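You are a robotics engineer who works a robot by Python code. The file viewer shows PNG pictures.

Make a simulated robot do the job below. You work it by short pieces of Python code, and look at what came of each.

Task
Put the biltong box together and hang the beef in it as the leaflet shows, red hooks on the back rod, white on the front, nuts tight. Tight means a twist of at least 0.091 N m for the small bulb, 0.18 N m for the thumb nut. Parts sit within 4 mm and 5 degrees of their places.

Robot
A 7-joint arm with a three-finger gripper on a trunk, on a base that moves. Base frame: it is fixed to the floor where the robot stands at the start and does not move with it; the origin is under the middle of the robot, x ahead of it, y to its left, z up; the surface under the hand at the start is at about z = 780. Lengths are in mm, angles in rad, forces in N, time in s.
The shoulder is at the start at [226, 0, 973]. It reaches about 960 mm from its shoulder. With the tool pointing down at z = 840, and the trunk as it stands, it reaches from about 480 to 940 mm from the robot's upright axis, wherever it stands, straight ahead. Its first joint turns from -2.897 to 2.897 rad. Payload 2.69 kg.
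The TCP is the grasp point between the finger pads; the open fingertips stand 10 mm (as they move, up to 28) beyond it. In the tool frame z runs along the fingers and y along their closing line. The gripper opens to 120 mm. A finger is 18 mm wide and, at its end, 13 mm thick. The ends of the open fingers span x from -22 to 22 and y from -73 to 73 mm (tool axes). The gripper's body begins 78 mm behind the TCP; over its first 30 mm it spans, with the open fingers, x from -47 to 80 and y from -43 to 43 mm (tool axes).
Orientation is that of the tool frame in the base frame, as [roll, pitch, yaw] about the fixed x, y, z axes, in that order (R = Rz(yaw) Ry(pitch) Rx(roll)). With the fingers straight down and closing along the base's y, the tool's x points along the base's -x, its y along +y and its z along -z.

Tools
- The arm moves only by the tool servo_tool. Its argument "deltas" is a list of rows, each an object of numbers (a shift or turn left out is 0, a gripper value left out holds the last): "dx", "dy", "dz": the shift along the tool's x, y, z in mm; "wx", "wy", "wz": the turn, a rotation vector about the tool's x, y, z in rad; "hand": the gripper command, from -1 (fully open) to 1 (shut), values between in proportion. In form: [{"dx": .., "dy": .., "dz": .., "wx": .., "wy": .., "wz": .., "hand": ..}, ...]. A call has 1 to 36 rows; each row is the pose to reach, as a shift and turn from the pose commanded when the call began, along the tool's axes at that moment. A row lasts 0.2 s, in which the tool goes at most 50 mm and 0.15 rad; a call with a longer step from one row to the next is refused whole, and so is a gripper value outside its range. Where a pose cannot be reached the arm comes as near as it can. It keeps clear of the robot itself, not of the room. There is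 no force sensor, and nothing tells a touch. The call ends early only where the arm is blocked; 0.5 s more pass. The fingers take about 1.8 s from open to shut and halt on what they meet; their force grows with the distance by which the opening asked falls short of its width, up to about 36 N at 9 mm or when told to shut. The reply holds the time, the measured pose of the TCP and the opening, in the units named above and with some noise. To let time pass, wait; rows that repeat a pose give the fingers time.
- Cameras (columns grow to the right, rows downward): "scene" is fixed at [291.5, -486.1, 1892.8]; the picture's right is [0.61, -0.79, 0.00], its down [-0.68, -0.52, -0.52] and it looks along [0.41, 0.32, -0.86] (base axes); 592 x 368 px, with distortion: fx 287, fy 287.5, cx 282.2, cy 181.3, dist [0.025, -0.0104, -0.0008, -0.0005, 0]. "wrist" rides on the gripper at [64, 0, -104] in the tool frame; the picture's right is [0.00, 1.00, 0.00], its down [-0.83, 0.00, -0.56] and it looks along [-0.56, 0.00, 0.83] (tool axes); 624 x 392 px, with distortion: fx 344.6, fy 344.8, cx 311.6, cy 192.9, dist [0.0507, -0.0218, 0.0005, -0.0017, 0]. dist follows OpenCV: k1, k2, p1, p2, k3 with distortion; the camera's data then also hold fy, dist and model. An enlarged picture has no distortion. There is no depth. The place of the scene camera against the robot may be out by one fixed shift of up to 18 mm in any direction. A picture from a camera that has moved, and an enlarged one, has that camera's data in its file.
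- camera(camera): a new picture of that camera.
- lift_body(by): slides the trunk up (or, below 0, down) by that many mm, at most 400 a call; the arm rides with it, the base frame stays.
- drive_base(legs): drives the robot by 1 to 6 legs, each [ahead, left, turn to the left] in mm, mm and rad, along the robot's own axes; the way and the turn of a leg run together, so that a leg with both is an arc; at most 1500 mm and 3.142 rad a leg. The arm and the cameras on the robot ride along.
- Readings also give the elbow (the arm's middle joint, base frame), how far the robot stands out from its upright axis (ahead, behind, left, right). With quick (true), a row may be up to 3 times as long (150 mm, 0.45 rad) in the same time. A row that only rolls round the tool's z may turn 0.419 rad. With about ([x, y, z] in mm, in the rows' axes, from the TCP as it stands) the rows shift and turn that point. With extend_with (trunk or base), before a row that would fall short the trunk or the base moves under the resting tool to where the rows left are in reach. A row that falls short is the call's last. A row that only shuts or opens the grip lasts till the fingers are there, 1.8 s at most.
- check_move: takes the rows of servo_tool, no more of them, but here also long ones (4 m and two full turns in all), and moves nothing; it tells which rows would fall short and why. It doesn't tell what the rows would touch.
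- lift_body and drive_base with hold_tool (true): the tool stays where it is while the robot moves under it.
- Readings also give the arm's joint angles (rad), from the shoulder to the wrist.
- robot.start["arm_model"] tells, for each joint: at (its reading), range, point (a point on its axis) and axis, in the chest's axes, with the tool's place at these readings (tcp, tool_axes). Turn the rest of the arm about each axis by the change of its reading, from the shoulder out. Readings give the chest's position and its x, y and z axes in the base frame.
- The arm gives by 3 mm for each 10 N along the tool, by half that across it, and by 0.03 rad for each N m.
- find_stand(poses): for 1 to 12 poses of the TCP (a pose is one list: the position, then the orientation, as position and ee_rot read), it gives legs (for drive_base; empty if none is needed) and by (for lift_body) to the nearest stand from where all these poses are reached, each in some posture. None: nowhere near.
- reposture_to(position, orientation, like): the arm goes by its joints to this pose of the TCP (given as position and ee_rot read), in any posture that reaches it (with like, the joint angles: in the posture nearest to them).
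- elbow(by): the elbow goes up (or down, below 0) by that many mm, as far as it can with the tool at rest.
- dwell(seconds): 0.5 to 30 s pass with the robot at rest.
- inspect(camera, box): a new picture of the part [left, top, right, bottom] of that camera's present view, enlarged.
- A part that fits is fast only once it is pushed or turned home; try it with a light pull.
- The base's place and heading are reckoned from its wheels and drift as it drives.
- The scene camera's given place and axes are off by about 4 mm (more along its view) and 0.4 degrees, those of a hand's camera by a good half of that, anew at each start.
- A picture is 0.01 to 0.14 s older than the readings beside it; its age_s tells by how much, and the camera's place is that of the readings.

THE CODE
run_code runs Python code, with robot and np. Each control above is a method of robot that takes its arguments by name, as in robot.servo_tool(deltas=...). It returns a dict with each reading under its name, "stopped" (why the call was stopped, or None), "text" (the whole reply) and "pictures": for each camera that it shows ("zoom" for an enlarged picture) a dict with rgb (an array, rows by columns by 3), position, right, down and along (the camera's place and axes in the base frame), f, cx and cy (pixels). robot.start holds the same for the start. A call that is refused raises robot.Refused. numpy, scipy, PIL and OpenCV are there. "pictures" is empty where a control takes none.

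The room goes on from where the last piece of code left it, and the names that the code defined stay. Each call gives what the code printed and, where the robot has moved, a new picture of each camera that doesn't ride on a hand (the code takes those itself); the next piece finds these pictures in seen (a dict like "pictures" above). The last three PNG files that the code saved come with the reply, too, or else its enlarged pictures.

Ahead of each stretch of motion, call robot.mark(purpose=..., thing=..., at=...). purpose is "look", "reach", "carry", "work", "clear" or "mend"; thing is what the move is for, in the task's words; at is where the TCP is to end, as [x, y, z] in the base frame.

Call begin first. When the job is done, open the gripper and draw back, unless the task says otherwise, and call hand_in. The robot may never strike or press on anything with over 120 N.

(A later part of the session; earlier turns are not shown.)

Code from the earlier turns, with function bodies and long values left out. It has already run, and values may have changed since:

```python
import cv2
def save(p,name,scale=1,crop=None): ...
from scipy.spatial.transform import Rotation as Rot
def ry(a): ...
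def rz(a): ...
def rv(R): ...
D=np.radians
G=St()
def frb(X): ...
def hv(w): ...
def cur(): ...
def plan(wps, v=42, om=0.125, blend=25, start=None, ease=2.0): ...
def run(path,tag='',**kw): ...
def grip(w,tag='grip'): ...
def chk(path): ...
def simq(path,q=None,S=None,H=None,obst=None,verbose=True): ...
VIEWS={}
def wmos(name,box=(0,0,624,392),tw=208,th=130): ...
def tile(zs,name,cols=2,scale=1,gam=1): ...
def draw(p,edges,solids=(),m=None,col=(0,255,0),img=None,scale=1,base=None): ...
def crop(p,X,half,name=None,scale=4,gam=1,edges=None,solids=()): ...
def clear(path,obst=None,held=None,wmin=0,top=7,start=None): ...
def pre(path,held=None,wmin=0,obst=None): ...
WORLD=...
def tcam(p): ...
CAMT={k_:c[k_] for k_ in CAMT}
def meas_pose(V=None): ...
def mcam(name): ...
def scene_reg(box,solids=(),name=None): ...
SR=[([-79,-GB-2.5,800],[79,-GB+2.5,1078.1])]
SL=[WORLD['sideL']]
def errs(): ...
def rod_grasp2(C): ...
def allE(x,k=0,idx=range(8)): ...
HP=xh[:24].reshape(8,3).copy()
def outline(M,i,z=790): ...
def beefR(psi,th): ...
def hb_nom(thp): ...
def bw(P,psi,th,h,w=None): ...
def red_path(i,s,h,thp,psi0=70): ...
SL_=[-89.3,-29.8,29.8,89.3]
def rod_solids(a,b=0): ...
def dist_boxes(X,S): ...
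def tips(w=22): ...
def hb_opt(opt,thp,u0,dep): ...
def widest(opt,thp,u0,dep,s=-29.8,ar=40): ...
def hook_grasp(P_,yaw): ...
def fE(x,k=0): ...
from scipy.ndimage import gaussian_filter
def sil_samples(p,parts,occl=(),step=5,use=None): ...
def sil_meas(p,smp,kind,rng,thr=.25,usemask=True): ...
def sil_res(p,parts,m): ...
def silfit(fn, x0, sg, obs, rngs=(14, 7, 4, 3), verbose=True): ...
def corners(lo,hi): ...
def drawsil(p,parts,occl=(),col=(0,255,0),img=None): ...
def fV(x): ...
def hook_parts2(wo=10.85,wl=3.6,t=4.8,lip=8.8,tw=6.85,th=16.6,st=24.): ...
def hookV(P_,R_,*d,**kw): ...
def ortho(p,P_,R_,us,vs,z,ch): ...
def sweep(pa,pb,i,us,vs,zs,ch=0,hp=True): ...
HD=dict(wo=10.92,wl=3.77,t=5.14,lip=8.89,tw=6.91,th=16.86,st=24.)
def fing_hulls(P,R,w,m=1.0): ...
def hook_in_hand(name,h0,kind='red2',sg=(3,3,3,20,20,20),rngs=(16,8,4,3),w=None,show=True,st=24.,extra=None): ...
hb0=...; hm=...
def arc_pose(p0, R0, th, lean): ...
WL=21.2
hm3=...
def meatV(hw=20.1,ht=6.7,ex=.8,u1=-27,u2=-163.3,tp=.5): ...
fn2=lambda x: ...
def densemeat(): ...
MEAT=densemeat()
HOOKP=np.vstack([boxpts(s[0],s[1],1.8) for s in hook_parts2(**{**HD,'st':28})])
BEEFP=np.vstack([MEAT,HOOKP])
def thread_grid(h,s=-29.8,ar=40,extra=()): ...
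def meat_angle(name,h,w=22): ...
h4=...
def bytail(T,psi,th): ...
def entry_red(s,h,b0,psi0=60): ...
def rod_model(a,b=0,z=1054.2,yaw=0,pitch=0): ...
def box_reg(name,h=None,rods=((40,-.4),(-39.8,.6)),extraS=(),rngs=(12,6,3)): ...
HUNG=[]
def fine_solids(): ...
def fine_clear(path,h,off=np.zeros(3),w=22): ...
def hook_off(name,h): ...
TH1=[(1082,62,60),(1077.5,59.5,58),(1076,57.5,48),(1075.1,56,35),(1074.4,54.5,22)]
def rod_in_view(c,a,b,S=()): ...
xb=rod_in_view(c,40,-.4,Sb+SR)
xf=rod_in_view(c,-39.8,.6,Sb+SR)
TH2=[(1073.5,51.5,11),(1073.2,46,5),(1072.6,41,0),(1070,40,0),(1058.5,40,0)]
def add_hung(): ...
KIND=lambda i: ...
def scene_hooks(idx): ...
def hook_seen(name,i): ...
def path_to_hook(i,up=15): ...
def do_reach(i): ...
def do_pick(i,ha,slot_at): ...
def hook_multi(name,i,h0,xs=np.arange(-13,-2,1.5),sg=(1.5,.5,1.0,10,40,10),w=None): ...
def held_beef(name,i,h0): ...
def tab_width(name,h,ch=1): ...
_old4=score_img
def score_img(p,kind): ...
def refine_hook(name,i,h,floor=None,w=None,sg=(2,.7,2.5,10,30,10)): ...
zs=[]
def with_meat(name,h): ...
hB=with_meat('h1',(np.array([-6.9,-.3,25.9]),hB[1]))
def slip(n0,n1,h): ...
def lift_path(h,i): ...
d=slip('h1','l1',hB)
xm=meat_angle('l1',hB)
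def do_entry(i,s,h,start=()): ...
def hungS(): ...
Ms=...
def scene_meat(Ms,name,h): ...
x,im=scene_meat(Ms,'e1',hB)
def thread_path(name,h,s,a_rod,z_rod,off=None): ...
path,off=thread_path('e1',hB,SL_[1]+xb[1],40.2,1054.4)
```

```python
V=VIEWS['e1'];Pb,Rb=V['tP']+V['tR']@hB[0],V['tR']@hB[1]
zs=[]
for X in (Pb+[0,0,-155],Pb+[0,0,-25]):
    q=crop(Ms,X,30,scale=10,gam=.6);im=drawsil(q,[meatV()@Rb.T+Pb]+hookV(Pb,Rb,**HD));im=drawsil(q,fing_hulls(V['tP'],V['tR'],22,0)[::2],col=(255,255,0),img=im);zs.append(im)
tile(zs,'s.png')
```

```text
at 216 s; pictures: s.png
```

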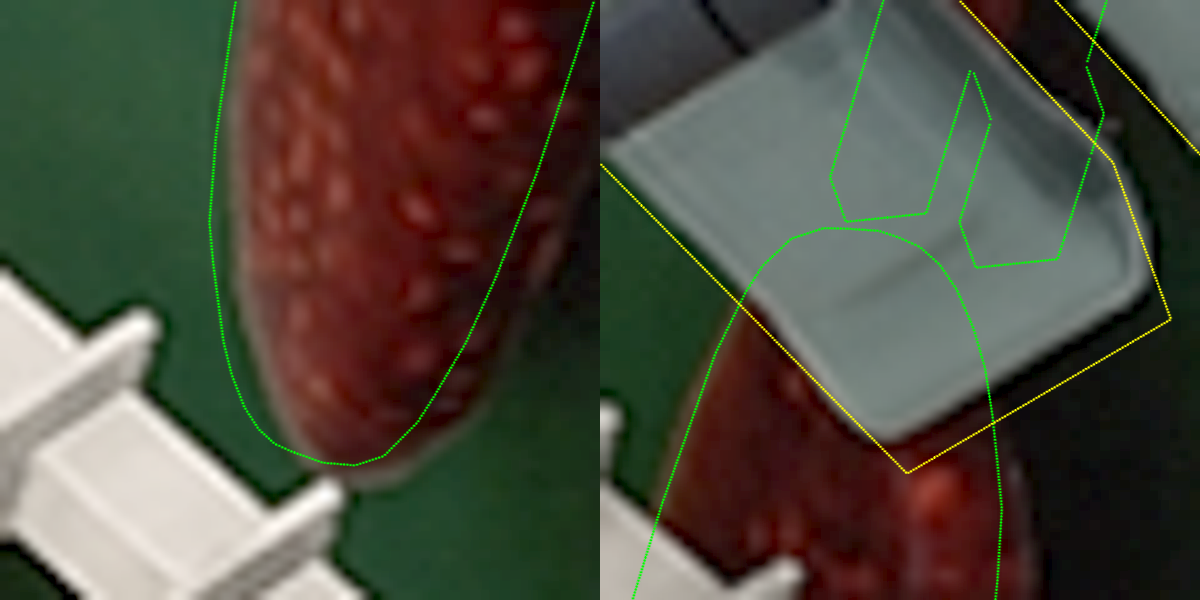

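```python
_old5=score_img
def score_img(p,kind):
    if kind=='rg':
        key='sc_rg'
        if key in p and p[key].shape==p['rgb'].shape[:2]: return p[key]
        im=gaussian_filter(p['rgb'].astype(np.float32),(.6,.6,0));p[key]=np.clip((im[...,0]-im[...,1])/(im[...,0]+im[...,1]+6),-.25,.35)/.6;return p[key]
    return _old5(p,kind)
occ=fing_hulls(V['tP'],V['tR'],22,0)[2:3]+[corners([a_-5,-143,1049],[a_+5,143,1059]) for a_ in(40.3,-39.8)]
fn=lambda x:[meatV(ht=x[4],ex=x[5],tp=x[6])@(Rb@ry(x[1]/1000)).T+Pb+[x[2],x[3],x[0]]]
x,ms=silfit(fn,[0,-12,0,0,8,.8,.5],[3,10,.4,.4,2,.15,.2],[dict(cam=Ms,kind='rg',occl=occ,step=1.5,thr=.15)],rngs=(5,3,2))
# wrist views of pieces 3,4 seen from the side (v49) and far view v38
c49=mcam('v49');P49,R49=meas_pose(VIEWS['v49'])
def fl(x): return [meatV(hw=x[0],ht=x[1],ex=x[2],tp=x[3],u2=x[4],u1=x[5])@rz(HP[i,2]-.004).T+[HP[i,0]-.36,HP[i,1]+1.17,785.67] for i in (0,2,3)]
x2,ms2=silfit(fl,[20.1,7.5,.8,.5,-163.3,-27],[1,2,.15,.2,2,1],[dict(cam=c49,kind='rg',occl=fing_hulls(P49,R49,30,3)+[q for i in(0,2,3) for q in hookV(np.array([HP[i,0]-.36,HP[i,1]+1.17,785.67]),rz(HP[i,2]),**{**HD,'st':32})],step=4,thr=.2)],rngs=(10,5,3))
save(drawsil(crop(Ms,Pb+[0,0,-90],(60,110),scale=4,gam=.6),fn(x),occ),'s.png');save(drawsil(c49,fl(x2)),'w.png',1.2,crop=(750,450,1859,1050))
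```

```text
sil [147] [0.39] [-0.05, -15.0, 0.14, -0.22, 8.62, 0.67, 0.68] sd [0.82, 3.15, 0.36, 0.31, 0.68, 0.09, 0.13]
sil [344] [1.04] [19.86, 8.47, 0.74, 0.78, -162.75, -26.97] sd [0.05, 0.54, 0.05, 0.1, 0.38, 0.1]
at 216 s; pictures: s.png, w.png
```

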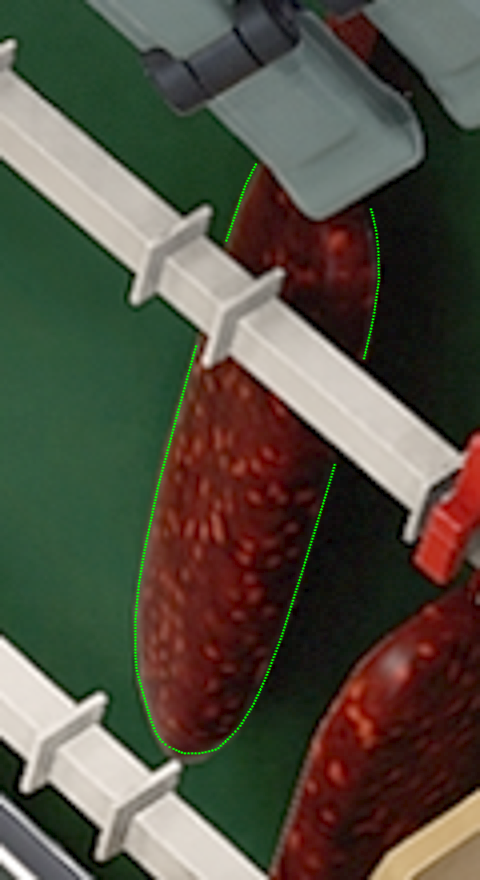

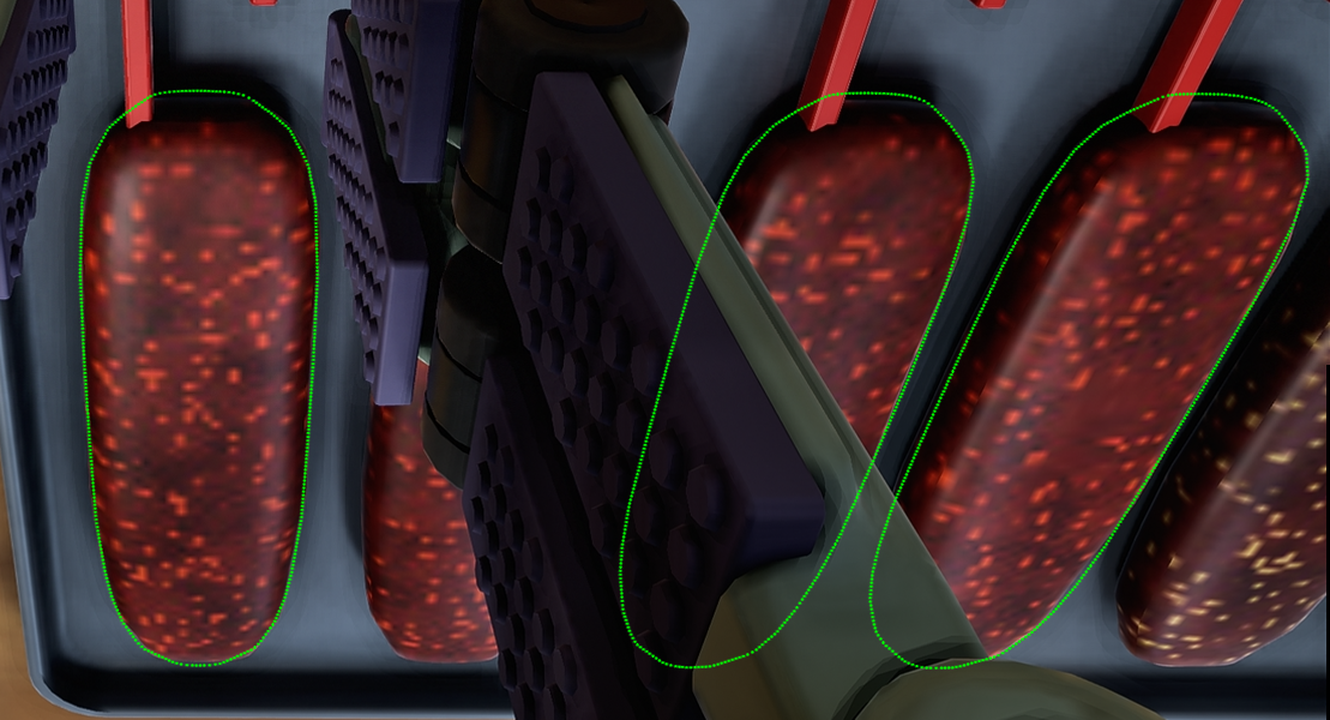

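```python
meatV.__defaults__=(19.9,7.7,.68,-27,-163.,.66)
MEAT=densemeat();BEEFP=np.vstack([MEAT,HOOKP])
hB=(hB[0],hB[1]@ry(-.014));print(meat_angle('l1',hB))
def do_thread(i,h,s,a_rod,z_rod,th=None):
    path,off=thread_path('e%d'%i,h,s,a_rod,z_rod);fine_clear(path,h,off);r=pre(path,wmin=22);assert 'every row' in r['text']
    assert run(path,'thread');V=wmos('t%d'%i);c,E,S=box_reg('t%d'%i,h,rods=(tuple(xb),tuple(xf)),extraS=hungS());save(c,'w.png',1.3,crop=(600,250,1250,900))
    slip('e%d'%i,'t%d'%i,h)
    print('hook',V['tP']+V['tR']@h[0],np.degrees(rv(V['tR']@h[1]@beefR(0,90).T)),'off',hook_off('t%d'%i,h));return c
c=do_thread(1,hB,SL_[1]+xb[1],40.2,1054.3)
```

```text
sil [31] [0.31] [0.53, -3.76] sd [0.7, 2.15]
[ 0.5 -3.8]
fine (fingers,beef) [(11.6, 6.0), (8.9, 5.2), (6.3, 3.7), (5.6, 3.5), (4.9, 2.4), (4.5, 2.0), (4.3, 2.2), (4.5, 2.0), (4.4, 2.4), (4.4, 2.4), (3.9, 2.7), (3.2, 2.8), (2.6, 2.5), (2.3, 2.6), (2.0, 2.9), (2.2, 3.0), (4.3, 3.8), (4.6, 3.0), (4.6, 2.8), (4.6, 0.9)]
sim: rows 20 maxerr 0.0 0.000 forearm axis clear 104 FL row 19 margins [2.57, 0.37, 1.46, 1.07, 1.02, 0.37, 2.31] q [-0.21, 1.63, 0.92, 1.16, 1.4, 1.62, 0.54] E [-176.  339. 1066.]
clear: ['fing/rodB 2.0@15', 'fing/backp 4.9@9', 'knuck/backp 18.8@19', 'knuck/rodB 22.8@19', 'fing/tab0 28.0@8', 'body/backp 45.7@19', 'knuck/rodF 47.4@19']
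check: every row is in reach
thread t=220.4 tcp(box) [  38.7  -20.3 1083.4] err [-0.8 -0.9 -0. ] rerr(mrad) [-0.2 -1.   2.5] w=22.1 q=[-0.22, 1.63, 0.93, 1.17, 1.38, 1.61, 0.54] E [-176.  346. 1067.] chestz 1030 stop=None
reg n=773 med=0.54 in=0.66 x=[-0.2 -0.3  1.1  3.7 -1.3  5.5] sd=[0.1 0.1 0.1 0.6 0.4 0.3]
 true tool [  39.6  -19.3 1084.5] true-cmd [0.1 0.1 1. ] [ 3.7 -1.3  5.5] true-meas [0.9 1.  1.1] [ 4.  -0.3  3. ]
hook picture shift px [0.3 0.4] 0.5
hook [  39.9  -30.1 1059.9] [ 0.2 -0.1  0.3] off [0.2 0.2 1. ]
at 220 s; pictures: scene, w.png
```

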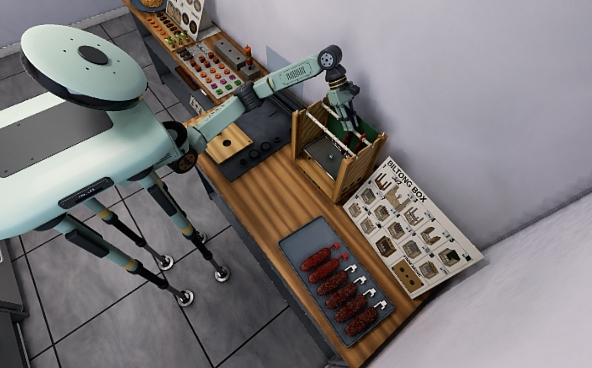

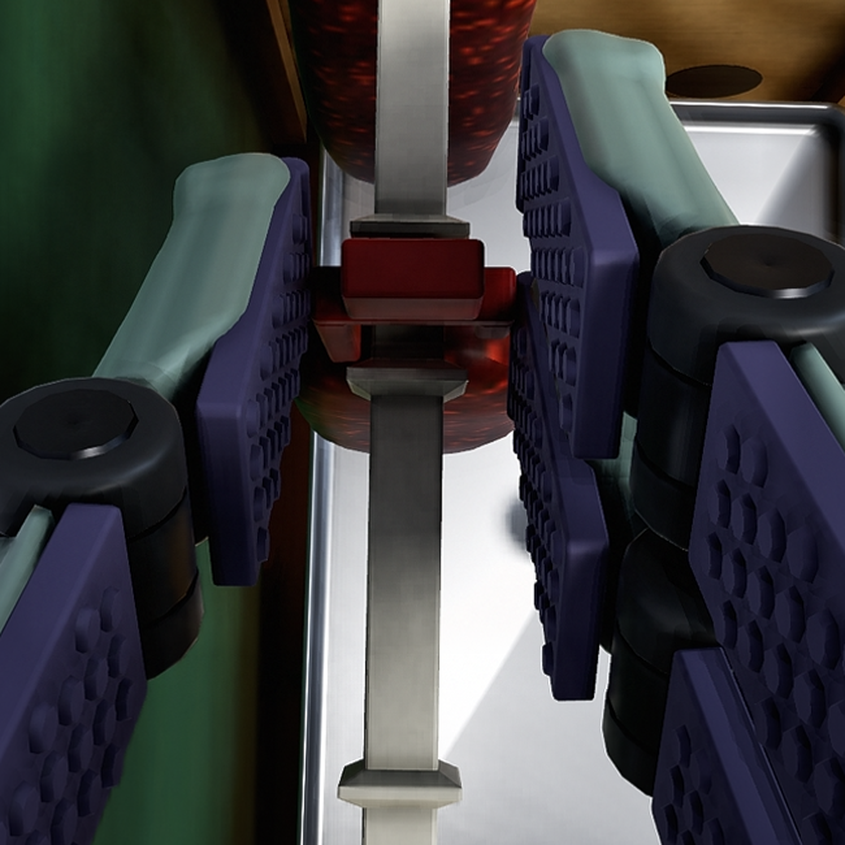

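```python
def do_release(i,h):
    p,R=cur();robot.mark(purpose='clear',thing='beef with %s hook'%('red' if i<4 else 'white'),at=frb(p-R[:,2]*36).tolist())
    grip(30,'release');V=wmos('r%d'%i);c,E,S=box_reg('r%d'%i,h,rods=(tuple(xb),tuple(xf)),extraS=hungS())
    h5=hook_in_hand('r%d'%i,(h[0]+h[1]@[-.8,0,0],h[1]),kind=KIND(i),sg=(1.2,1.2,.7,30,30,30),rngs=(10,5,3),show=False)
    X=V['tP']+V['tR']@h5[0];print('hung at',X,np.degrees(rv(V['tR']@h5[1]@beefR(0,90).T)))
    save(crop(tcam(V),h[0],(150,150),scale=2),'r.png');HUNG.append((X[0],X[1]));add_hung();return X
X=do_release(1,hB)
if abs(X[0]-40.2)<2.5 and abs(X[1]-SL_[1])<2.5: ha=do_reach(2)
```

```text
release t=221.0 tcp(box) [  38.8  -20.2 1083.4] err [-0.8 -0.8 -0. ] rerr(mrad) [-0.2 -1.   2.5] w=29.4 q=[-0.22, 1.63, 0.93, 1.17, 1.38, 1.61, 0.54] E [-176.  346. 1067.] chestz 1030 stop=None
reg n=761 med=0.58 in=0.67 x=[-0.  -0.2  1.1  3.9 -0.8  5.4] sd=[0.1 0.1 0.1 0.6 0.5 0.3]
 true tool [  39.7  -19.1 1084.5] true-cmd [0.2 0.3 1. ] [ 3.9 -0.8  5.4] true-meas [0.9 1.1 1.1] [4.2 0.2 2.9]
sil [99] [0.29] [0.16, 0.19, 0.59, 4.25, 27.34, 13.11] sd [0.29, 0.05, 0.51, 7.36, 3.54, 3.04]
 in hand [-7.24, -0.11, 27.11]
hung at [  39.8  -30.4 1058.8] [1.8 0.7 0.6]
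sim: rows 21 maxerr 0.1 0.000 forearm axis clear 111 FL row 0 margins [2.31, 0.2, 0.93, 0.92, 1.41, 0.29, 1.47] q [0.55, 1.67, 1.63, 1.06, 1.45, 1.57, -1.53] E [-243.   75. 1058.]
clear: ['fing/tab1 7.7@0', 'fing/rodB 8.0@0', 'fing/table 14.1@20', 'fing/backp 17.0@0', 'knuck/backp 17.8@0', 'fing/meat1 19.7@0', 'knuck/rodB 26.3@0']
check: every row is in reach
to hook t=225.6 tcp(box) [-219.4 -286.6  824.9] err [ 0.2 -0.4 -0.1] rerr(mrad) [-1.  -5.9 -1.6] w=29.4 q=[0.54, 1.66, 1.62, 1.07, 1.47, 1.57, -1.53] E [-240.   76. 1057.] chestz 1030 stop=None
sil [206] [0.26] [-0.02, 0.5, 0.89, 1.8, -0.28, -1.18] sd [0.14, 0.02, 0.3, 3.67, 3.9, 1.89]
 in hand [-8.22, -0.2, 38.01]
at 226 s; pictures: scene, r.png, w.png
```

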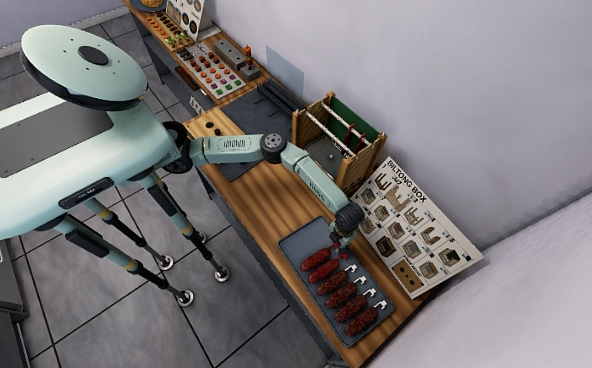

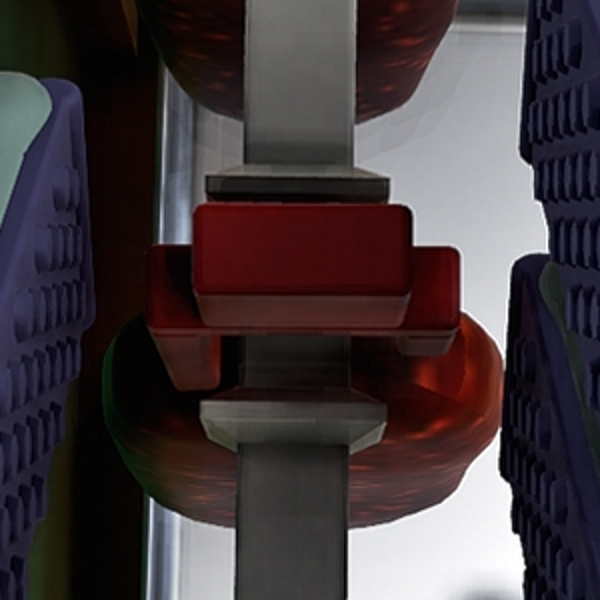

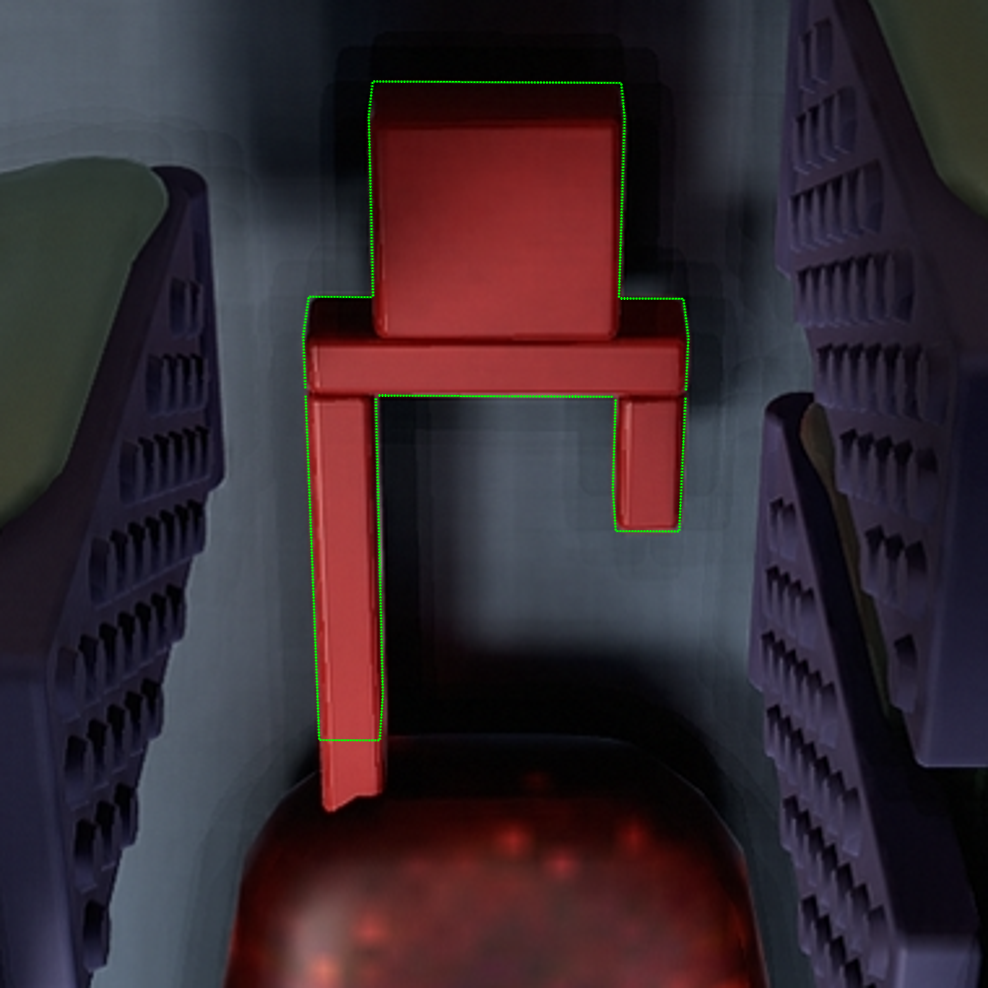

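```python
FLOOR=None
def held_beef(name,i):
    h=hook_multi(name,i,(np.array([-7,0,24.]),hb0[1]@ry(-D(51))))
    hr,im=refine_hook(name,i,h);ray_=h[0]-CAMT['position'];ray_/=np.linalg.norm(ray_)
    d1=(hr[0]-h[0])@ray_-(.7 if i<4 else 0)
    hh=(h[0]+ray_*d1,h[1]);hh[0][1]=hr[0][1]
    xm=meat_angle(name,hh);pm=-np.degrees(rv(hb0[1].T@hh[1]))[1]-np.degrees(xm[0]/1000)
    hh=(hh[0],hb0[1]@ry(-D(pm))@rz(-.003));Pm,Rm=meas_pose(VIEWS[name]);low=((MEAT@hh[1].T+hh[0])@Rm.T+Pm)[:,2].min()
    print('HELD',np.round(hh[0],2).tolist(),'pivot %.1f lowest %.1f d1 %.1f'%(pm,low,d1));return hh
for nm,i_ in (('v53',0),('h1',1)): 
    _w=G.w;G.w=22.1;held_beef(nm,i_);G.w=_w
def do_pick(i,ha,slot_at):
    tgt=np.array([-6.5,-.15,22.0]);p,R=cur();yaw=rv(ha[1]@hb0[1].T)[2]
    g=p+R@(ha[0]-tgt);Rg=R@rz(yaw*.8+.008)
    assert run(plan([(g,Rg)],v=9),'down')
    def look():
        wmos('g%d'%i,box=(208,0,416,260));return hook_in_hand('g%d'%i,(tgt,hb0[1]),kind=KIND(i),sg=(2,2,1.5,4,4,20),rngs=(12,6,3),show=False)
    hg=look();d=hg[0]-tgt
    if not(-1.3<d[0]<1.3 and abs(d[1])<1.5 and -1.1<d[2]<1.1):
        print('correct',d);g=g+Rg@(d*.9);assert run(plan([(g,Rg)],v=5),'trim');hg=look();d=hg[0]-tgt
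        assert -1.5<d[0]<1.8 and abs(d[1])<2 and -1.6<d[2]<1.5,d
    pa=plan([arc_pose(g,Rg,t,t*.25) for t in (4,8,12,16,20,24,28,33,37,41)],v=14,blend=3,ease=2.5);pa=[(a_,b_,hv(WL)) for a_,b_,_ in pa]
    pa+=[pa[-1],(pa[-1][0],pa[-1][1],1.0)]
    assert 'every row' in chk(pa)['text']
    run([(g,Rg,hv(WL))],'pinch');robot.mark(purpose='carry',thing='beef with %s hook'%('red' if i<4 else 'white'),at=frb(slot_at).tolist())
    assert run(pa,'swing');wmos('h%d'%i,box=(208,0,416,260))
    return held_beef('h%d'%i,i)
hB=do_pick(2,ha,[40,SL_[2]+7,1083])
```

```text
[7, 47, 45, 46, 3, 3, 2, 1]
sil [87] [0.62] [0.12, 0.02, -0.2, -0.93, -0.75, 1.65] sd [0.41, 0.07, 0.7, 5.64, 3.55, 4.0]
 in hand [-10.46, -0.14, 23.72]
sil [88, 6] [0.37, 2.01] [0.25, -0.07, 0.46, -2.37, -37.86, -0.26] sd [0.48, 0.11, 0.86, 4.28, 4.65, 6.44]
 refined [-10.21, -0.21, 24.17] [ -0.4 -52.7   0.2]
sil [29] [0.66] [-27.66, -13.73] sd [0.88, 2.59]
HELD [-10.24, -0.21, 23.35] pivot 52.1 lowest 778.8 d1 -0.4
[7, 9, 11, 12, 63, 63, 63, 8]
sil [93] [0.48] [-0.29, -0.02, 0.53, -0.33, 1.77, 2.07] sd [0.41, 0.07, 0.74, 6.18, 3.91, 3.46]
 in hand [-6.38, -0.06, 25.19]
sil [128, 19] [0.27, 1.15] [-0.46, -0.12, 1.6, -0.86, -25.39, -2.91] sd [0.4, 0.09, 0.71, 4.6, 4.13, 5.08]
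 refined [-6.84, -0.18, 26.79] [ -0.2 -50.7   0.4]
sil [31] [0.38] [-28.51, -17.15] sd [0.74, 2.14]
HELD [-6.82, -0.18, 26.0] pivot 50.9 lowest 778.7 d1 0.9
down t=226.6 tcp(box) [-220.2 -286.9  809.7] err [ 1.2 -0.8  0.7] rerr(mrad) [-1.1 -5.9  5. ] w=29.4 q=[0.54, 1.64, 1.63, 1.09, 1.48, 1.55, -1.54] E [-242.   76. 1046.] chestz 1030 stop=None
sil [220] [0.19] [0.87, 0.38, -0.01, 1.03, 0.03, 0.29] sd [0.12, 0.02, 0.23, 3.64, 3.86, 1.73]
 in hand [-5.63, 0.23, 21.99]
check: every row is in reach
pinch t=227.2 tcp(box) [-219.8 -286.9  809.7] err [ 1.5 -0.9  0.7] rerr(mrad) [5.7 1.6 5. ] w=21.9 q=[0.54, 1.64, 1.63, 1.07, 1.48, 1.56, -1.54] E [-239.   71. 1050.] chestz 1030 stop=None
swing t=230.4 tcp(box) [-259.3 -282.4  910.2] err [ 0.3  0.5 -0.9] rerr(mrad) [ 3.1 -5.2 -2.6] w=21.9 q=[0.57, 1.74, 1.5, 1.0, 1.29, 1.73, -1.52] E [-249.   70. 1085.] chestz 1030 stop=None
[11, 13, 12, 19, 71, 69, 66, 7]
sil [95] [0.36] [-0.2, -0.01, 0.38, 1.63, 0.99, 1.11] sd [0.37, 0.06, 0.66, 6.05, 3.76, 2.98]
 in hand [-6.61, -0.11, 25.15]
sil [142, 18] [0.13, 1.26] [0.01, -0.08, 0.72, -3.64, -28.73, -2.43] sd [0.37, 0.09, 0.65, 4.51, 3.92, 5.17]
 refined [-6.6, -0.19, 25.87] [ -0.2 -50.    0.4]
sil [32] [0.48] [-31.86, -15.35] sd [0.74, 2.0]
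HELD [-6.57, -0.19, 25.08] pivot 50.2 lowest 779.3 d1 -0.1
at 230 s; pictures: scene, w.png
```

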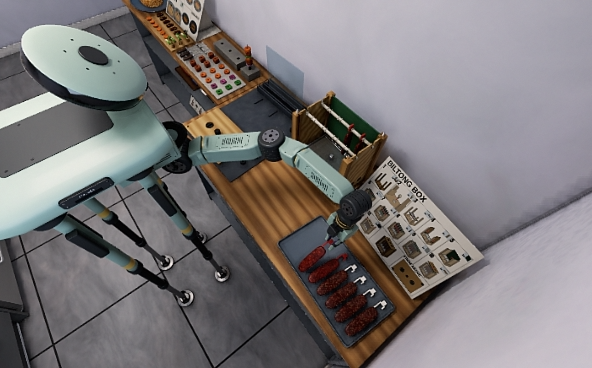

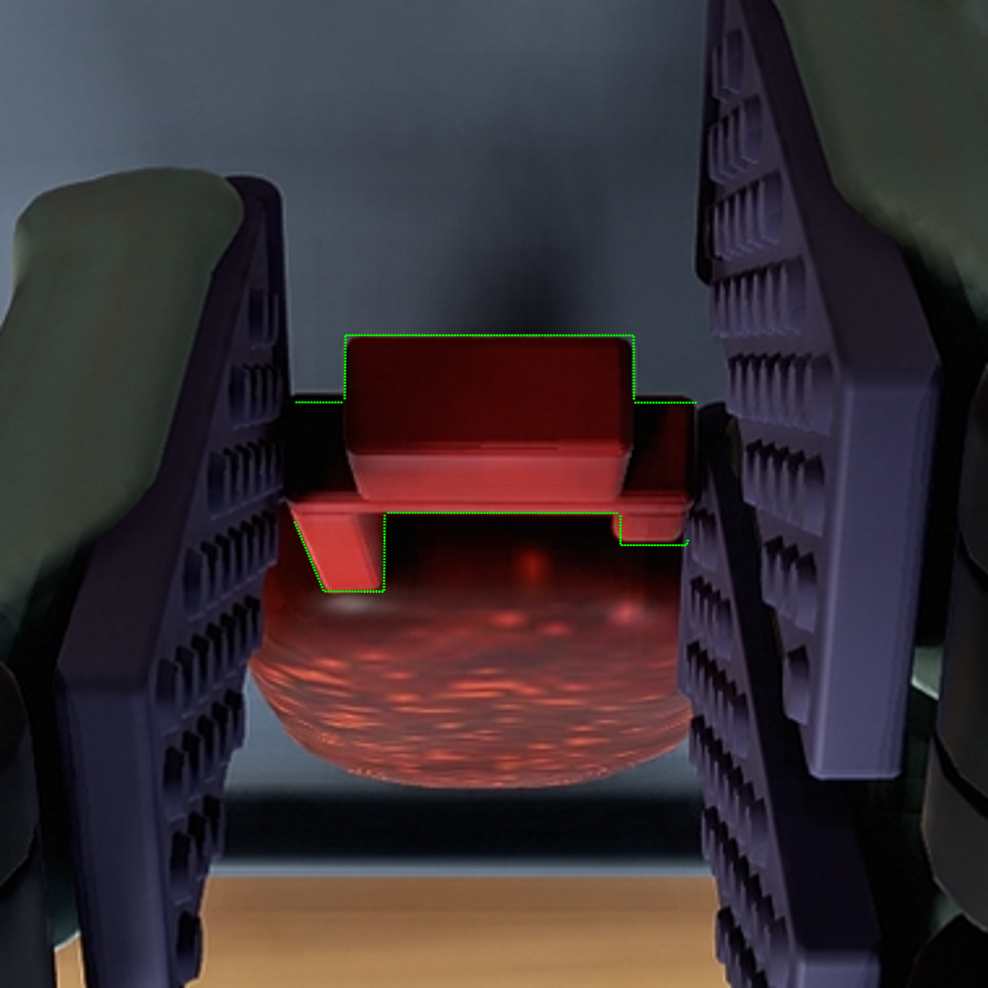

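```python
hB=(hB[0]+[-.15,0,.3],hB[1])
do_entry(2,SL_[2],hB,start=lift_path(hB,2))
d=slip('h2','e2',hB);xm=meat_angle('e2',hB)
if d<1.5 and abs(xm[0])<20:
    c=do_thread(2,hB,SL_[2]+xb[1],40.4,1054.4)
```

```text
sim: rows 30 maxerr 0.1 0.000 forearm axis clear 140 FR row 0 margins [2.3, 0.0, 1.04, 0.54, 1.07, 0.24, 1.31] q [-0.41, 1.77, 1.05, 1.58, 1.8, 1.54, -0.65] E [-196.  399. 1113.]
clear: ['held/table -1.5@0', 'held/rodB 4.9@24', 'held/backp 6.1@25', 'fing/backp 12.4@29', 'fing/rodB 17.8@29', 'held/rodF 18.7@16', 'held/meat1 35.6@29']
check: every row is in reach
carry t=236.7 tcp(box) [  53.9   35.4 1112.3] err [-0.5  0.2 -1.5] rerr(mrad) [-0.6 -1.5  4.6] w=21.9 q=[-0.4, 1.75, 1.03, 1.58, 1.82, 1.56, -0.64] E [-195.  399. 1106.] chestz 1031 stop=None
reg n=820 med=0.50 in=0.75 x=[-0.1 -0.   0.7  2.3 -1.3  4.6] sd=[0.1 0.2 0.1 0.7 0.4 0.2]
 true tool [  54.4   35.5 1114.5] true-cmd [0.  0.3 0.7] [ 2.3 -1.3  4.6] true-meas [0.5 0.1 2.2] [ 2.9  0.3 -0. ]
hook [  64.1   30.2 1090.7] off [0.1 0.4 0.7]
hook picture shift px [-0.5  0.1] 0.7
sil [31] [0.71] [-3.97, -1.87] sd [0.82, 2.62]
fine (fingers,beef) [(11.8, 5.3), (8.8, 5.0), (6.1, 3.7), (5.1, 3.5), (4.4, 2.5), (4.0, 2.0), (3.7, 2.3), (4.0, 2.0), (4.0, 2.3), (4.1, 2.3), (3.7, 2.6), (2.8, 2.8), (2.1, 2.5), (1.7, 2.6), (1.5, 2.8), (1.4, 2.9), (3.8, 3.7), (4.3, 2.8), (4.3, 2.8), (4.3, 1.0)]
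sim: rows 20 maxerr 0.0 0.000 forearm axis clear 133 FL row 2 margins [2.43, 0.42, 1.53, 0.95, 1.04, 0.33, 2.35] q [-0.34, 1.58, 0.88, 1.25, 1.37, 1.66, 0.57] E [-181.  383. 1051.]
clear: ['fing/rodB 0.5@15', 'fing/backp 3.7@8', 'knuck/backp 17.2@19', 'knuck/rodB 20.9@19', 'fing/tab1 28.6@8', 'body/sideL 39.3@19', 'body/BL 39.3@19']
check: every row is in reach
thread t=241.0 tcp(box) [  39.4   40.3 1081.1] err [-0.8  0.  -0.9] rerr(mrad) [-2.6 -3.5  3.5] w=21.9 q=[-0.34, 1.57, 0.87, 1.25, 1.38, 1.66, 0.56] E [-183.  380. 1051.] chestz 1030 stop=None
reg n=800 med=0.59 in=0.68 x=[-1.3 -1.3  1.7  4.9 -4.2  5.9] sd=[0.1 0.1 0.1 0.7 0.4 0.3]
 true tool [  39.4   39.6 1083.6] true-cmd [-0.7 -0.7  1.6] [ 4.9 -4.2  5.9] true-meas [ 0.1 -0.7  2.5] [ 7.5 -0.7  2.4]
hook picture shift px [0.3 0.6] 0.52
hook [  39.7   28.6 1059.7] [ 0.3 -0.2  0.3] off [-0.6 -0.6  1.6]
at 241 s; pictures: scene, w.png
```

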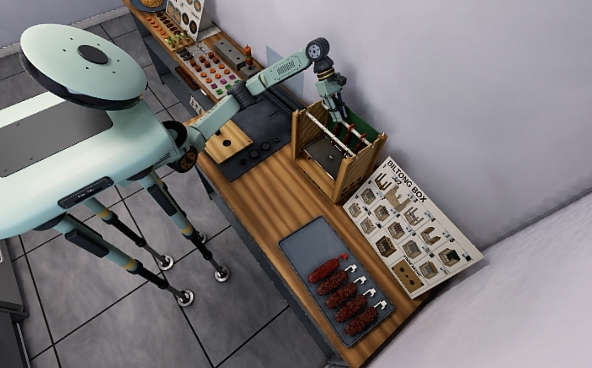

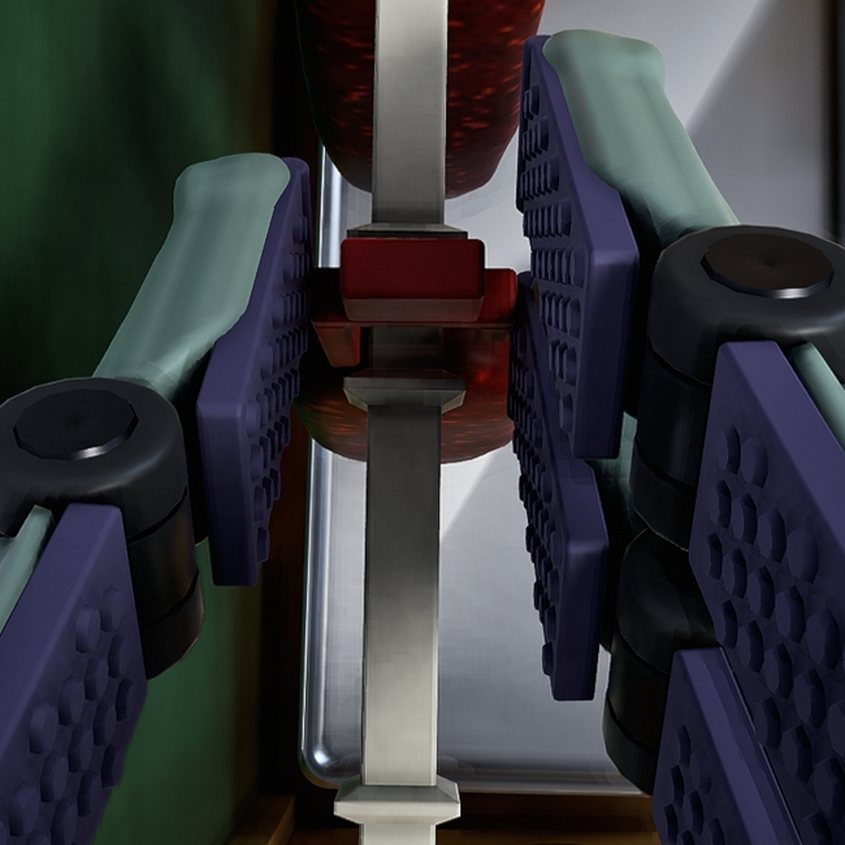

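```python
X=do_release(2,hB)
if abs(X[0]-40.2)<2.5 and abs(X[1]-SL_[2])<2.5:
    ha=do_reach(3)
    if abs(ha[0][0]+6.5)<3.5 and abs(ha[0][1])<3 and abs(ha[0][2]-37.7)<3: hB=do_pick(3,ha,[40,SL_[3]+7,1083])
```

```text
release t=241.6 tcp(box) [  39.5   40.5 1081.1] err [-0.7  0.3 -0.9] rerr(mrad) [-2.6 -1.8  2.1] w=29.5 q=[-0.34, 1.57, 0.87, 1.25, 1.38, 1.66, 0.56] E [-183.  380. 1051.] chestz 1030 stop=None
reg n=801 med=0.61 in=0.67 x=[-1.  -1.   1.5  3.8 -3.1  5.8] sd=[0.1 0.1 0.1 0.8 0.5 0.3]
 true tool [  39.7   39.7 1083.4] true-cmd [-0.5 -0.5  1.4] [ 3.8 -3.1  5.8] true-meas [ 0.2 -0.8  2.3] [ 6.4 -1.4  3.7]
sil [103] [0.2] [0.06, 0.06, 0.28, 0.37, 32.52, 14.46] sd [0.24, 0.04, 0.43, 7.32, 3.48, 2.71]
 in hand [-7.18, -0.13, 26.28]
hung at [  39.9   28.5 1058.6] [2.1 0.7 0.4]
sim: rows 22 maxerr 0.1 0.000 forearm axis clear 130 FL row 13 margins [2.1, 0.21, 0.94, 0.67, 1.38, 0.27, 1.6] q [0.75, 1.64, 1.62, 0.73, 1.48, 1.59, -1.4] E [-291.   18. 1050.]
clear: ['fing/tab2 7.7@0', 'fing/rodB 8.4@0', 'fing/table 14.1@21', 'knuck/backp 16.0@0', 'fing/backp 16.3@0', 'fing/meat2 18.4@0', 'knuck/rodB 24.3@0']
check: every row is in reach
to hook t=246.5 tcp(box) [-223.1 -336.7  822.7] err [ 0.1  0.5 -2.3] rerr(mrad) [ 2.4 -3.2  4.1] w=29.5 q=[0.76, 1.65, 1.63, 0.71, 1.48, 1.59, -1.4] E [-297.   18. 1050.] chestz 1029 stop=None
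sil [206] [0.19] [-0.03, -0.59, 1.13, 1.71, -0.35, -0.88] sd [0.14, 0.02, 0.29, 3.65, 3.9, 1.89]
 in hand [-8.11, -0.11, 38.08]
down t=247.7 tcp(box) [-223.4 -337.7  808. ] err [ 1.5 -0.6 -0.9] rerr(mrad) [ 3.1 -5.3 -2. ] w=29.5 q=[0.76, 1.63, 1.64, 0.72, 1.48, 1.57, -1.39] E [-292.   16. 1042.] chestz 1029 stop=None
sil [222] [0.25] [-0.31, 0.06, -0.19, 1.34, 0.24, 11.46] sd [0.12, 0.02, 0.24, 3.66, 3.85, 1.78]
 in hand [-6.81, -0.09, 21.81]
check: every row is in reach
pinch t=248.2 tcp(box) [-224.6 -336.6  808.5] err [ 0.3  0.5 -0.4] rerr(mrad) [ 3.1 -5.3 -2. ] w=21.8 q=[0.75, 1.63, 1.64, 0.74, 1.48, 1.57, -1.4] E [-288.   20. 1044.] chestz 1029 stop=None
swing t=251.4 tcp(box) [-262.5 -335.5  910. ] err [ 0.6 -1.7 -1. ] rerr(mrad) [ 2.4 -2.1 -1.5] w=21.8 q=[0.82, 1.74, 1.53, 0.58, 1.34, 1.77, -1.35] E [-314.    6. 1084.] chestz 1029 stop=None
[9, 6, 11, 16, 19, 16, 67, 69]
sil [98] [0.29] [-0.58, -0.07, 1.01, 2.53, 6.56, 1.54] sd [0.45, 0.07, 0.81, 5.98, 4.75, 3.06]
 in hand [-4.44, -0.05, 25.18]
sil [147, 19] [0.21, 1.47] [-0.92, -0.22, 2.51, -4.1, -23.59, -6.47] sd [0.33, 0.08, 0.6, 4.36, 3.87, 5.0]
 refined [-5.36, -0.28, 27.69] [  0.1 -49.6   0.2]
sil [31] [0.38] [-23.49, -15.41] sd [0.72, 1.99]
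HELD [-5.36, -0.28, 26.9] pivot 49.6 lowest 779.1 d1 1.9
at 251 s; pictures: scene, r.png, w.png
```

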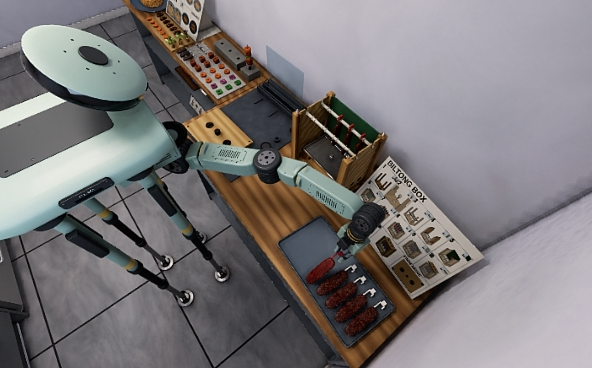

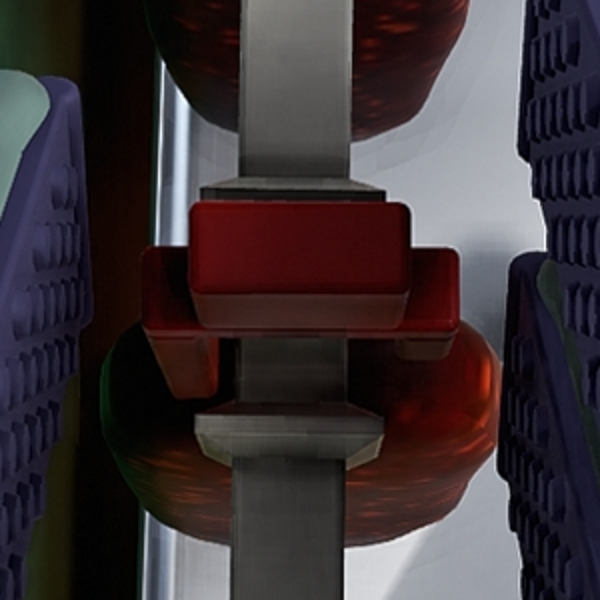

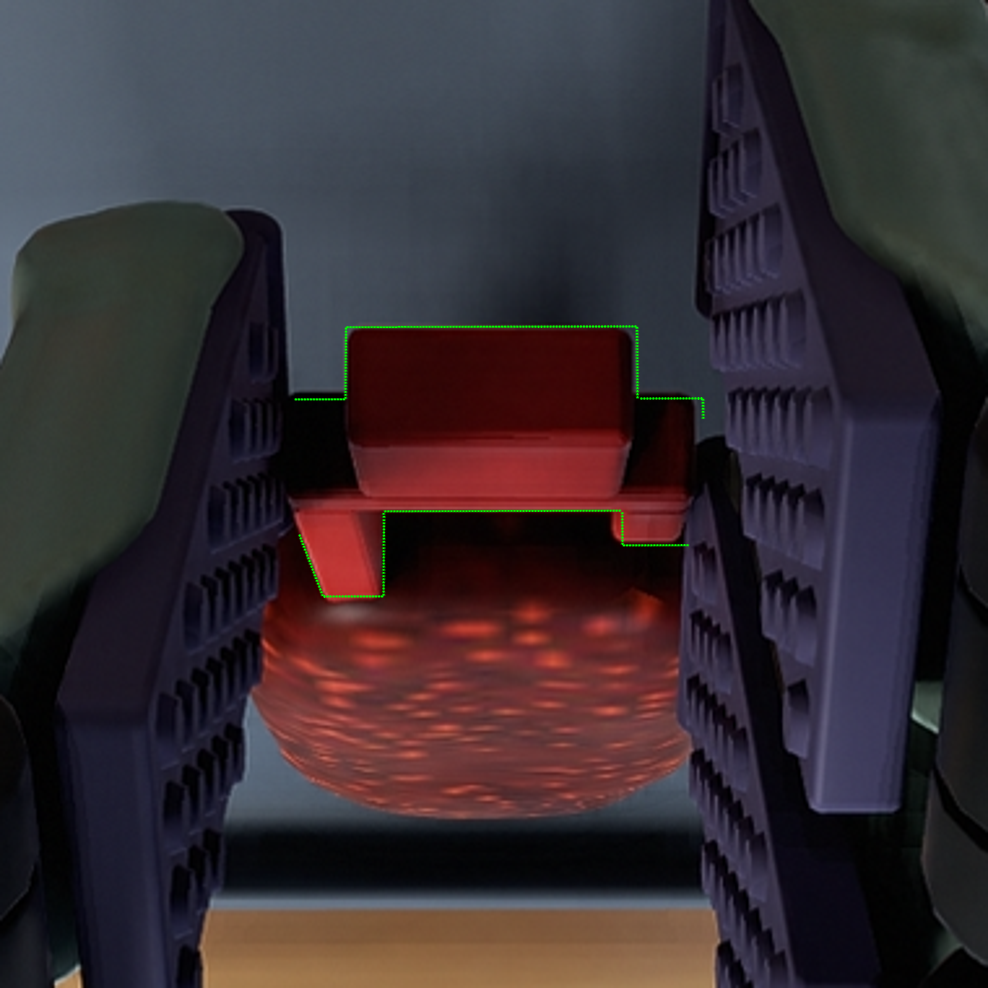

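```python
assert run(plan(lift_path(hB,3),v=14,om=.06,blend=5),'lift');wmos('l3',box=(208,0,416,260))
d=slip('h3','l3',hB);xm=meat_angle('l3',hB)
Wa,Wb=entry_red(SL_[3],hB,HP[3,1]);path=plan(Wa,v=40,blend=15,ease=2.5)+plan(Wb,start=Wa[-1],v=22,blend=12,ease=2)
W=[bw(np.array([a_,SL_[3],z_+.4]),ps,90,hB) for z_,a_,ps in TH1+TH2];p2=plan(W,start=Wb[-1],v=6,om=.075,blend=1.2,ease=1.5)
simq(path+p2);clear(path,held=BEEFP[::2]@hB[1].T+hB[0],wmin=22);clear(p2,wmin=22,start=Wb[-1],top=10);fine_clear(p2,hB)
```

```text
lift t=252.9 tcp(box) [-271.3 -335.3  949.9] err [ 0.7 -2.2 -0.7] rerr(mrad) [ 0.6 -2.8  2.2] w=21.8 q=[0.77, 1.83, 1.58, 0.81, 1.42, 1.74, -1.52] E [-305.   21. 1114.] chestz 1029 stop=None
hook picture shift px [-0.   0.1] 0.96
sil [32] [0.33] [-0.05, -6.8] sd [0.7, 1.82]
sim: rows 51 maxerr 0.1 0.000 forearm axis clear 137 rack row 50 margins [2.13, 0.0, 1.0, 0.47, 1.05, 0.22, 1.33] q [-0.43, 1.54, 0.82, 1.28, 1.35, 1.74, 0.62] E [-193.  416. 1038.]
clear: ['held/rodB 4.9@25', 'held/backp 6.1@26', 'held/table 11.5@0', 'fing/backp 13.9@30', 'fing/BL 14.8@30', 'held/BL 16.5@24', 'fing/rodB 17.9@30']
clear: ['fing/rodB 1.4@15', 'knuck/sideL 4.5@19', 'fing/backp 5.4@9', 'fing/sideL 5.5@19', 'knuck/BL 9.9@19', 'fing/BL 13.0@1', 'knuck/backp 18.0@19', 'knuck/rodB 21.5@19', 'fing/tab2 31.6@7', 'knuck/rodF 47.0@19']
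fine (fingers,beef) [(12.9, 5.3), (10.1, 4.9), (5.9, 3.6), (5.2, 3.4), (4.6, 2.3), (4.2, 2.0), (4.6, 2.1), (5.4, 2.0), (4.4, 2.3), (3.5, 2.3), (2.9, 2.6), (2.6, 2.9), (2.2, 2.7), (1.9, 2.8), (2.4, 2.9), (3.1, 2.7), (4.8, 3.6), (4.8, 3.2), (4.7, 2.9), (4.3, 1.0)]
at 253 s; pictures: scene, 1667_zoom.png, 1668_zoom.png, 1669_zoom.png
```

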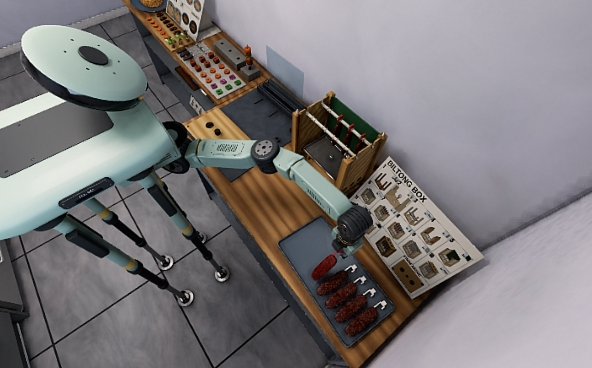

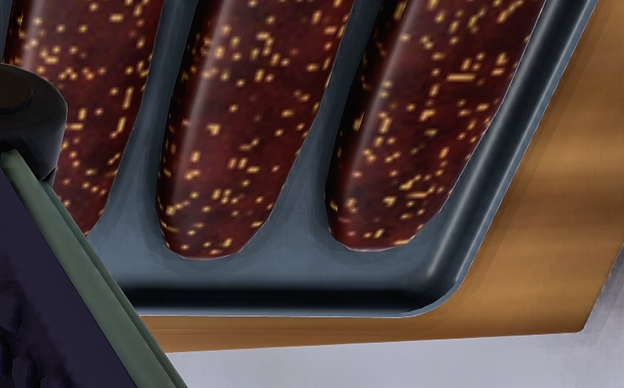

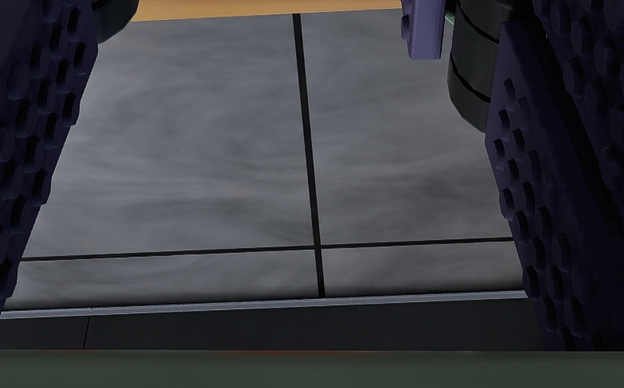

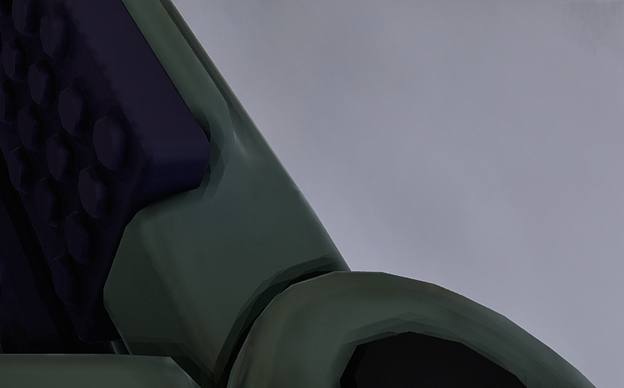

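```python
do_entry(3,SL_[3],hB)
d=slip('h3','e3',hB);xm=meat_angle('e3',hB)
if d<1.5 and abs(xm[0])<20:
    c=do_thread(3,hB,SL_[3]+xb[1],40.6,1054.4)
```

```text
sim: rows 31 maxerr 0.0 0.000 forearm axis clear 164 FL row 30 margins [2.13, 0.0, 1.0, 0.47, 1.06, 0.22, 1.33] q [-0.52, 1.69, 0.96, 1.66, 1.81, 1.59, -0.58] E [-208.  439. 1086.]
clear: ['held/rodB 4.9@25', 'held/backp 6.1@26', 'held/table 11.5@0', 'fing/backp 13.9@30', 'fing/BL 14.8@30', 'held/BL 16.5@24', 'fing/rodB 17.9@30']
check: every row is in reach
carry t=259.3 tcp(box) [  53.7   94.5 1114. ] err [ 1.3 -1.2  0. ] rerr(mrad) [-0.7  4.4 -2. ] w=21.8 q=[-0.55, 1.73, 1.0, 1.66, 1.75, 1.54, -0.59] E [-212.  445. 1097.] chestz 1028 stop=None
reg n=658 med=0.69 in=0.60 x=[ 1.  -1.2 -0.5 -2.5  7.9 -3.1] sd=[0.1 0.2 0.1 0.7 0.5 0.4]
 true tool [  52.3   94.3 1113.4] true-cmd [-0.  -1.5 -0.6] [-2.5  7.9 -3.1] true-meas [-1.4 -0.3 -0.6] [-1.8  3.5 -1.1]
hook [  63.8   87.7 1089.4] off [-0.2 -1.6 -0.6]
hook picture shift px [0.3 0.2] 0.73
sil [27] [0.32] [0.42, -9.04] sd [0.82, 3.01]
fine (fingers,beef) [(12.5, 5.5), (9.6, 5.3), (5.8, 3.8), (5.1, 3.6), (4.5, 2.5), (4.1, 2.1), (4.4, 2.3), (5.3, 2.0), (4.5, 2.4), (3.6, 2.4), (2.9, 2.6), (2.6, 2.9), (2.2, 2.5), (1.9, 2.7), (2.2, 2.8), (2.9, 2.9), (4.2, 3.8), (4.2, 2.6), (4.2, 2.6), (4.2, 1.0)]
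sim: rows 20 maxerr 0.1 0.000 forearm axis clear 140 rack row 19 margins [2.29, 0.43, 1.56, 0.88, 1.1, 0.29, 2.37] q [-0.45, 1.57, 0.86, 1.27, 1.31, 1.71, 0.63] E [-196.  423. 1046.]
clear: ['fing/rodB 2.0@15', 'knuck/sideL 4.1@19', 'fing/sideL 5.2@19', 'fing/backp 5.3@9', 'knuck/BL 9.9@19', 'fing/BL 11.7@1', 'knuck/backp 17.8@19']
check: every row is in reach
thread t=263.8 tcp(box) [  39.7  103.6 1084.3] err [-0.9 -0.5  0.8] rerr(mrad) [ 2.5 -1.   3.4] w=21.8 q=[-0.45, 1.57, 0.86, 1.27, 1.32, 1.71, 0.62] E [-196.  423. 1044.] chestz 1028 stop=None
reg n=705 med=0.76 in=0.59 x=[-0.7 -1.6  2.2  8.7 -2.9  4.7] sd=[0.1 0.1 0.1 0.7 0.4 0.4]
 true tool [  40.3  103.5 1085.5] true-cmd [-0.3 -0.5  2. ] [ 8.7 -2.9  4.7] true-meas [ 0.6 -0.1  1.3] [ 6.3 -1.9  1.3]
hook picture shift px [0.1 0.5] 0.48
hook [  40.7   90.4 1061.5] [ 0.5 -0.2  0.3] off [-0.2 -0.3  1.9]
at 264 s; pictures: scene, w.png
```

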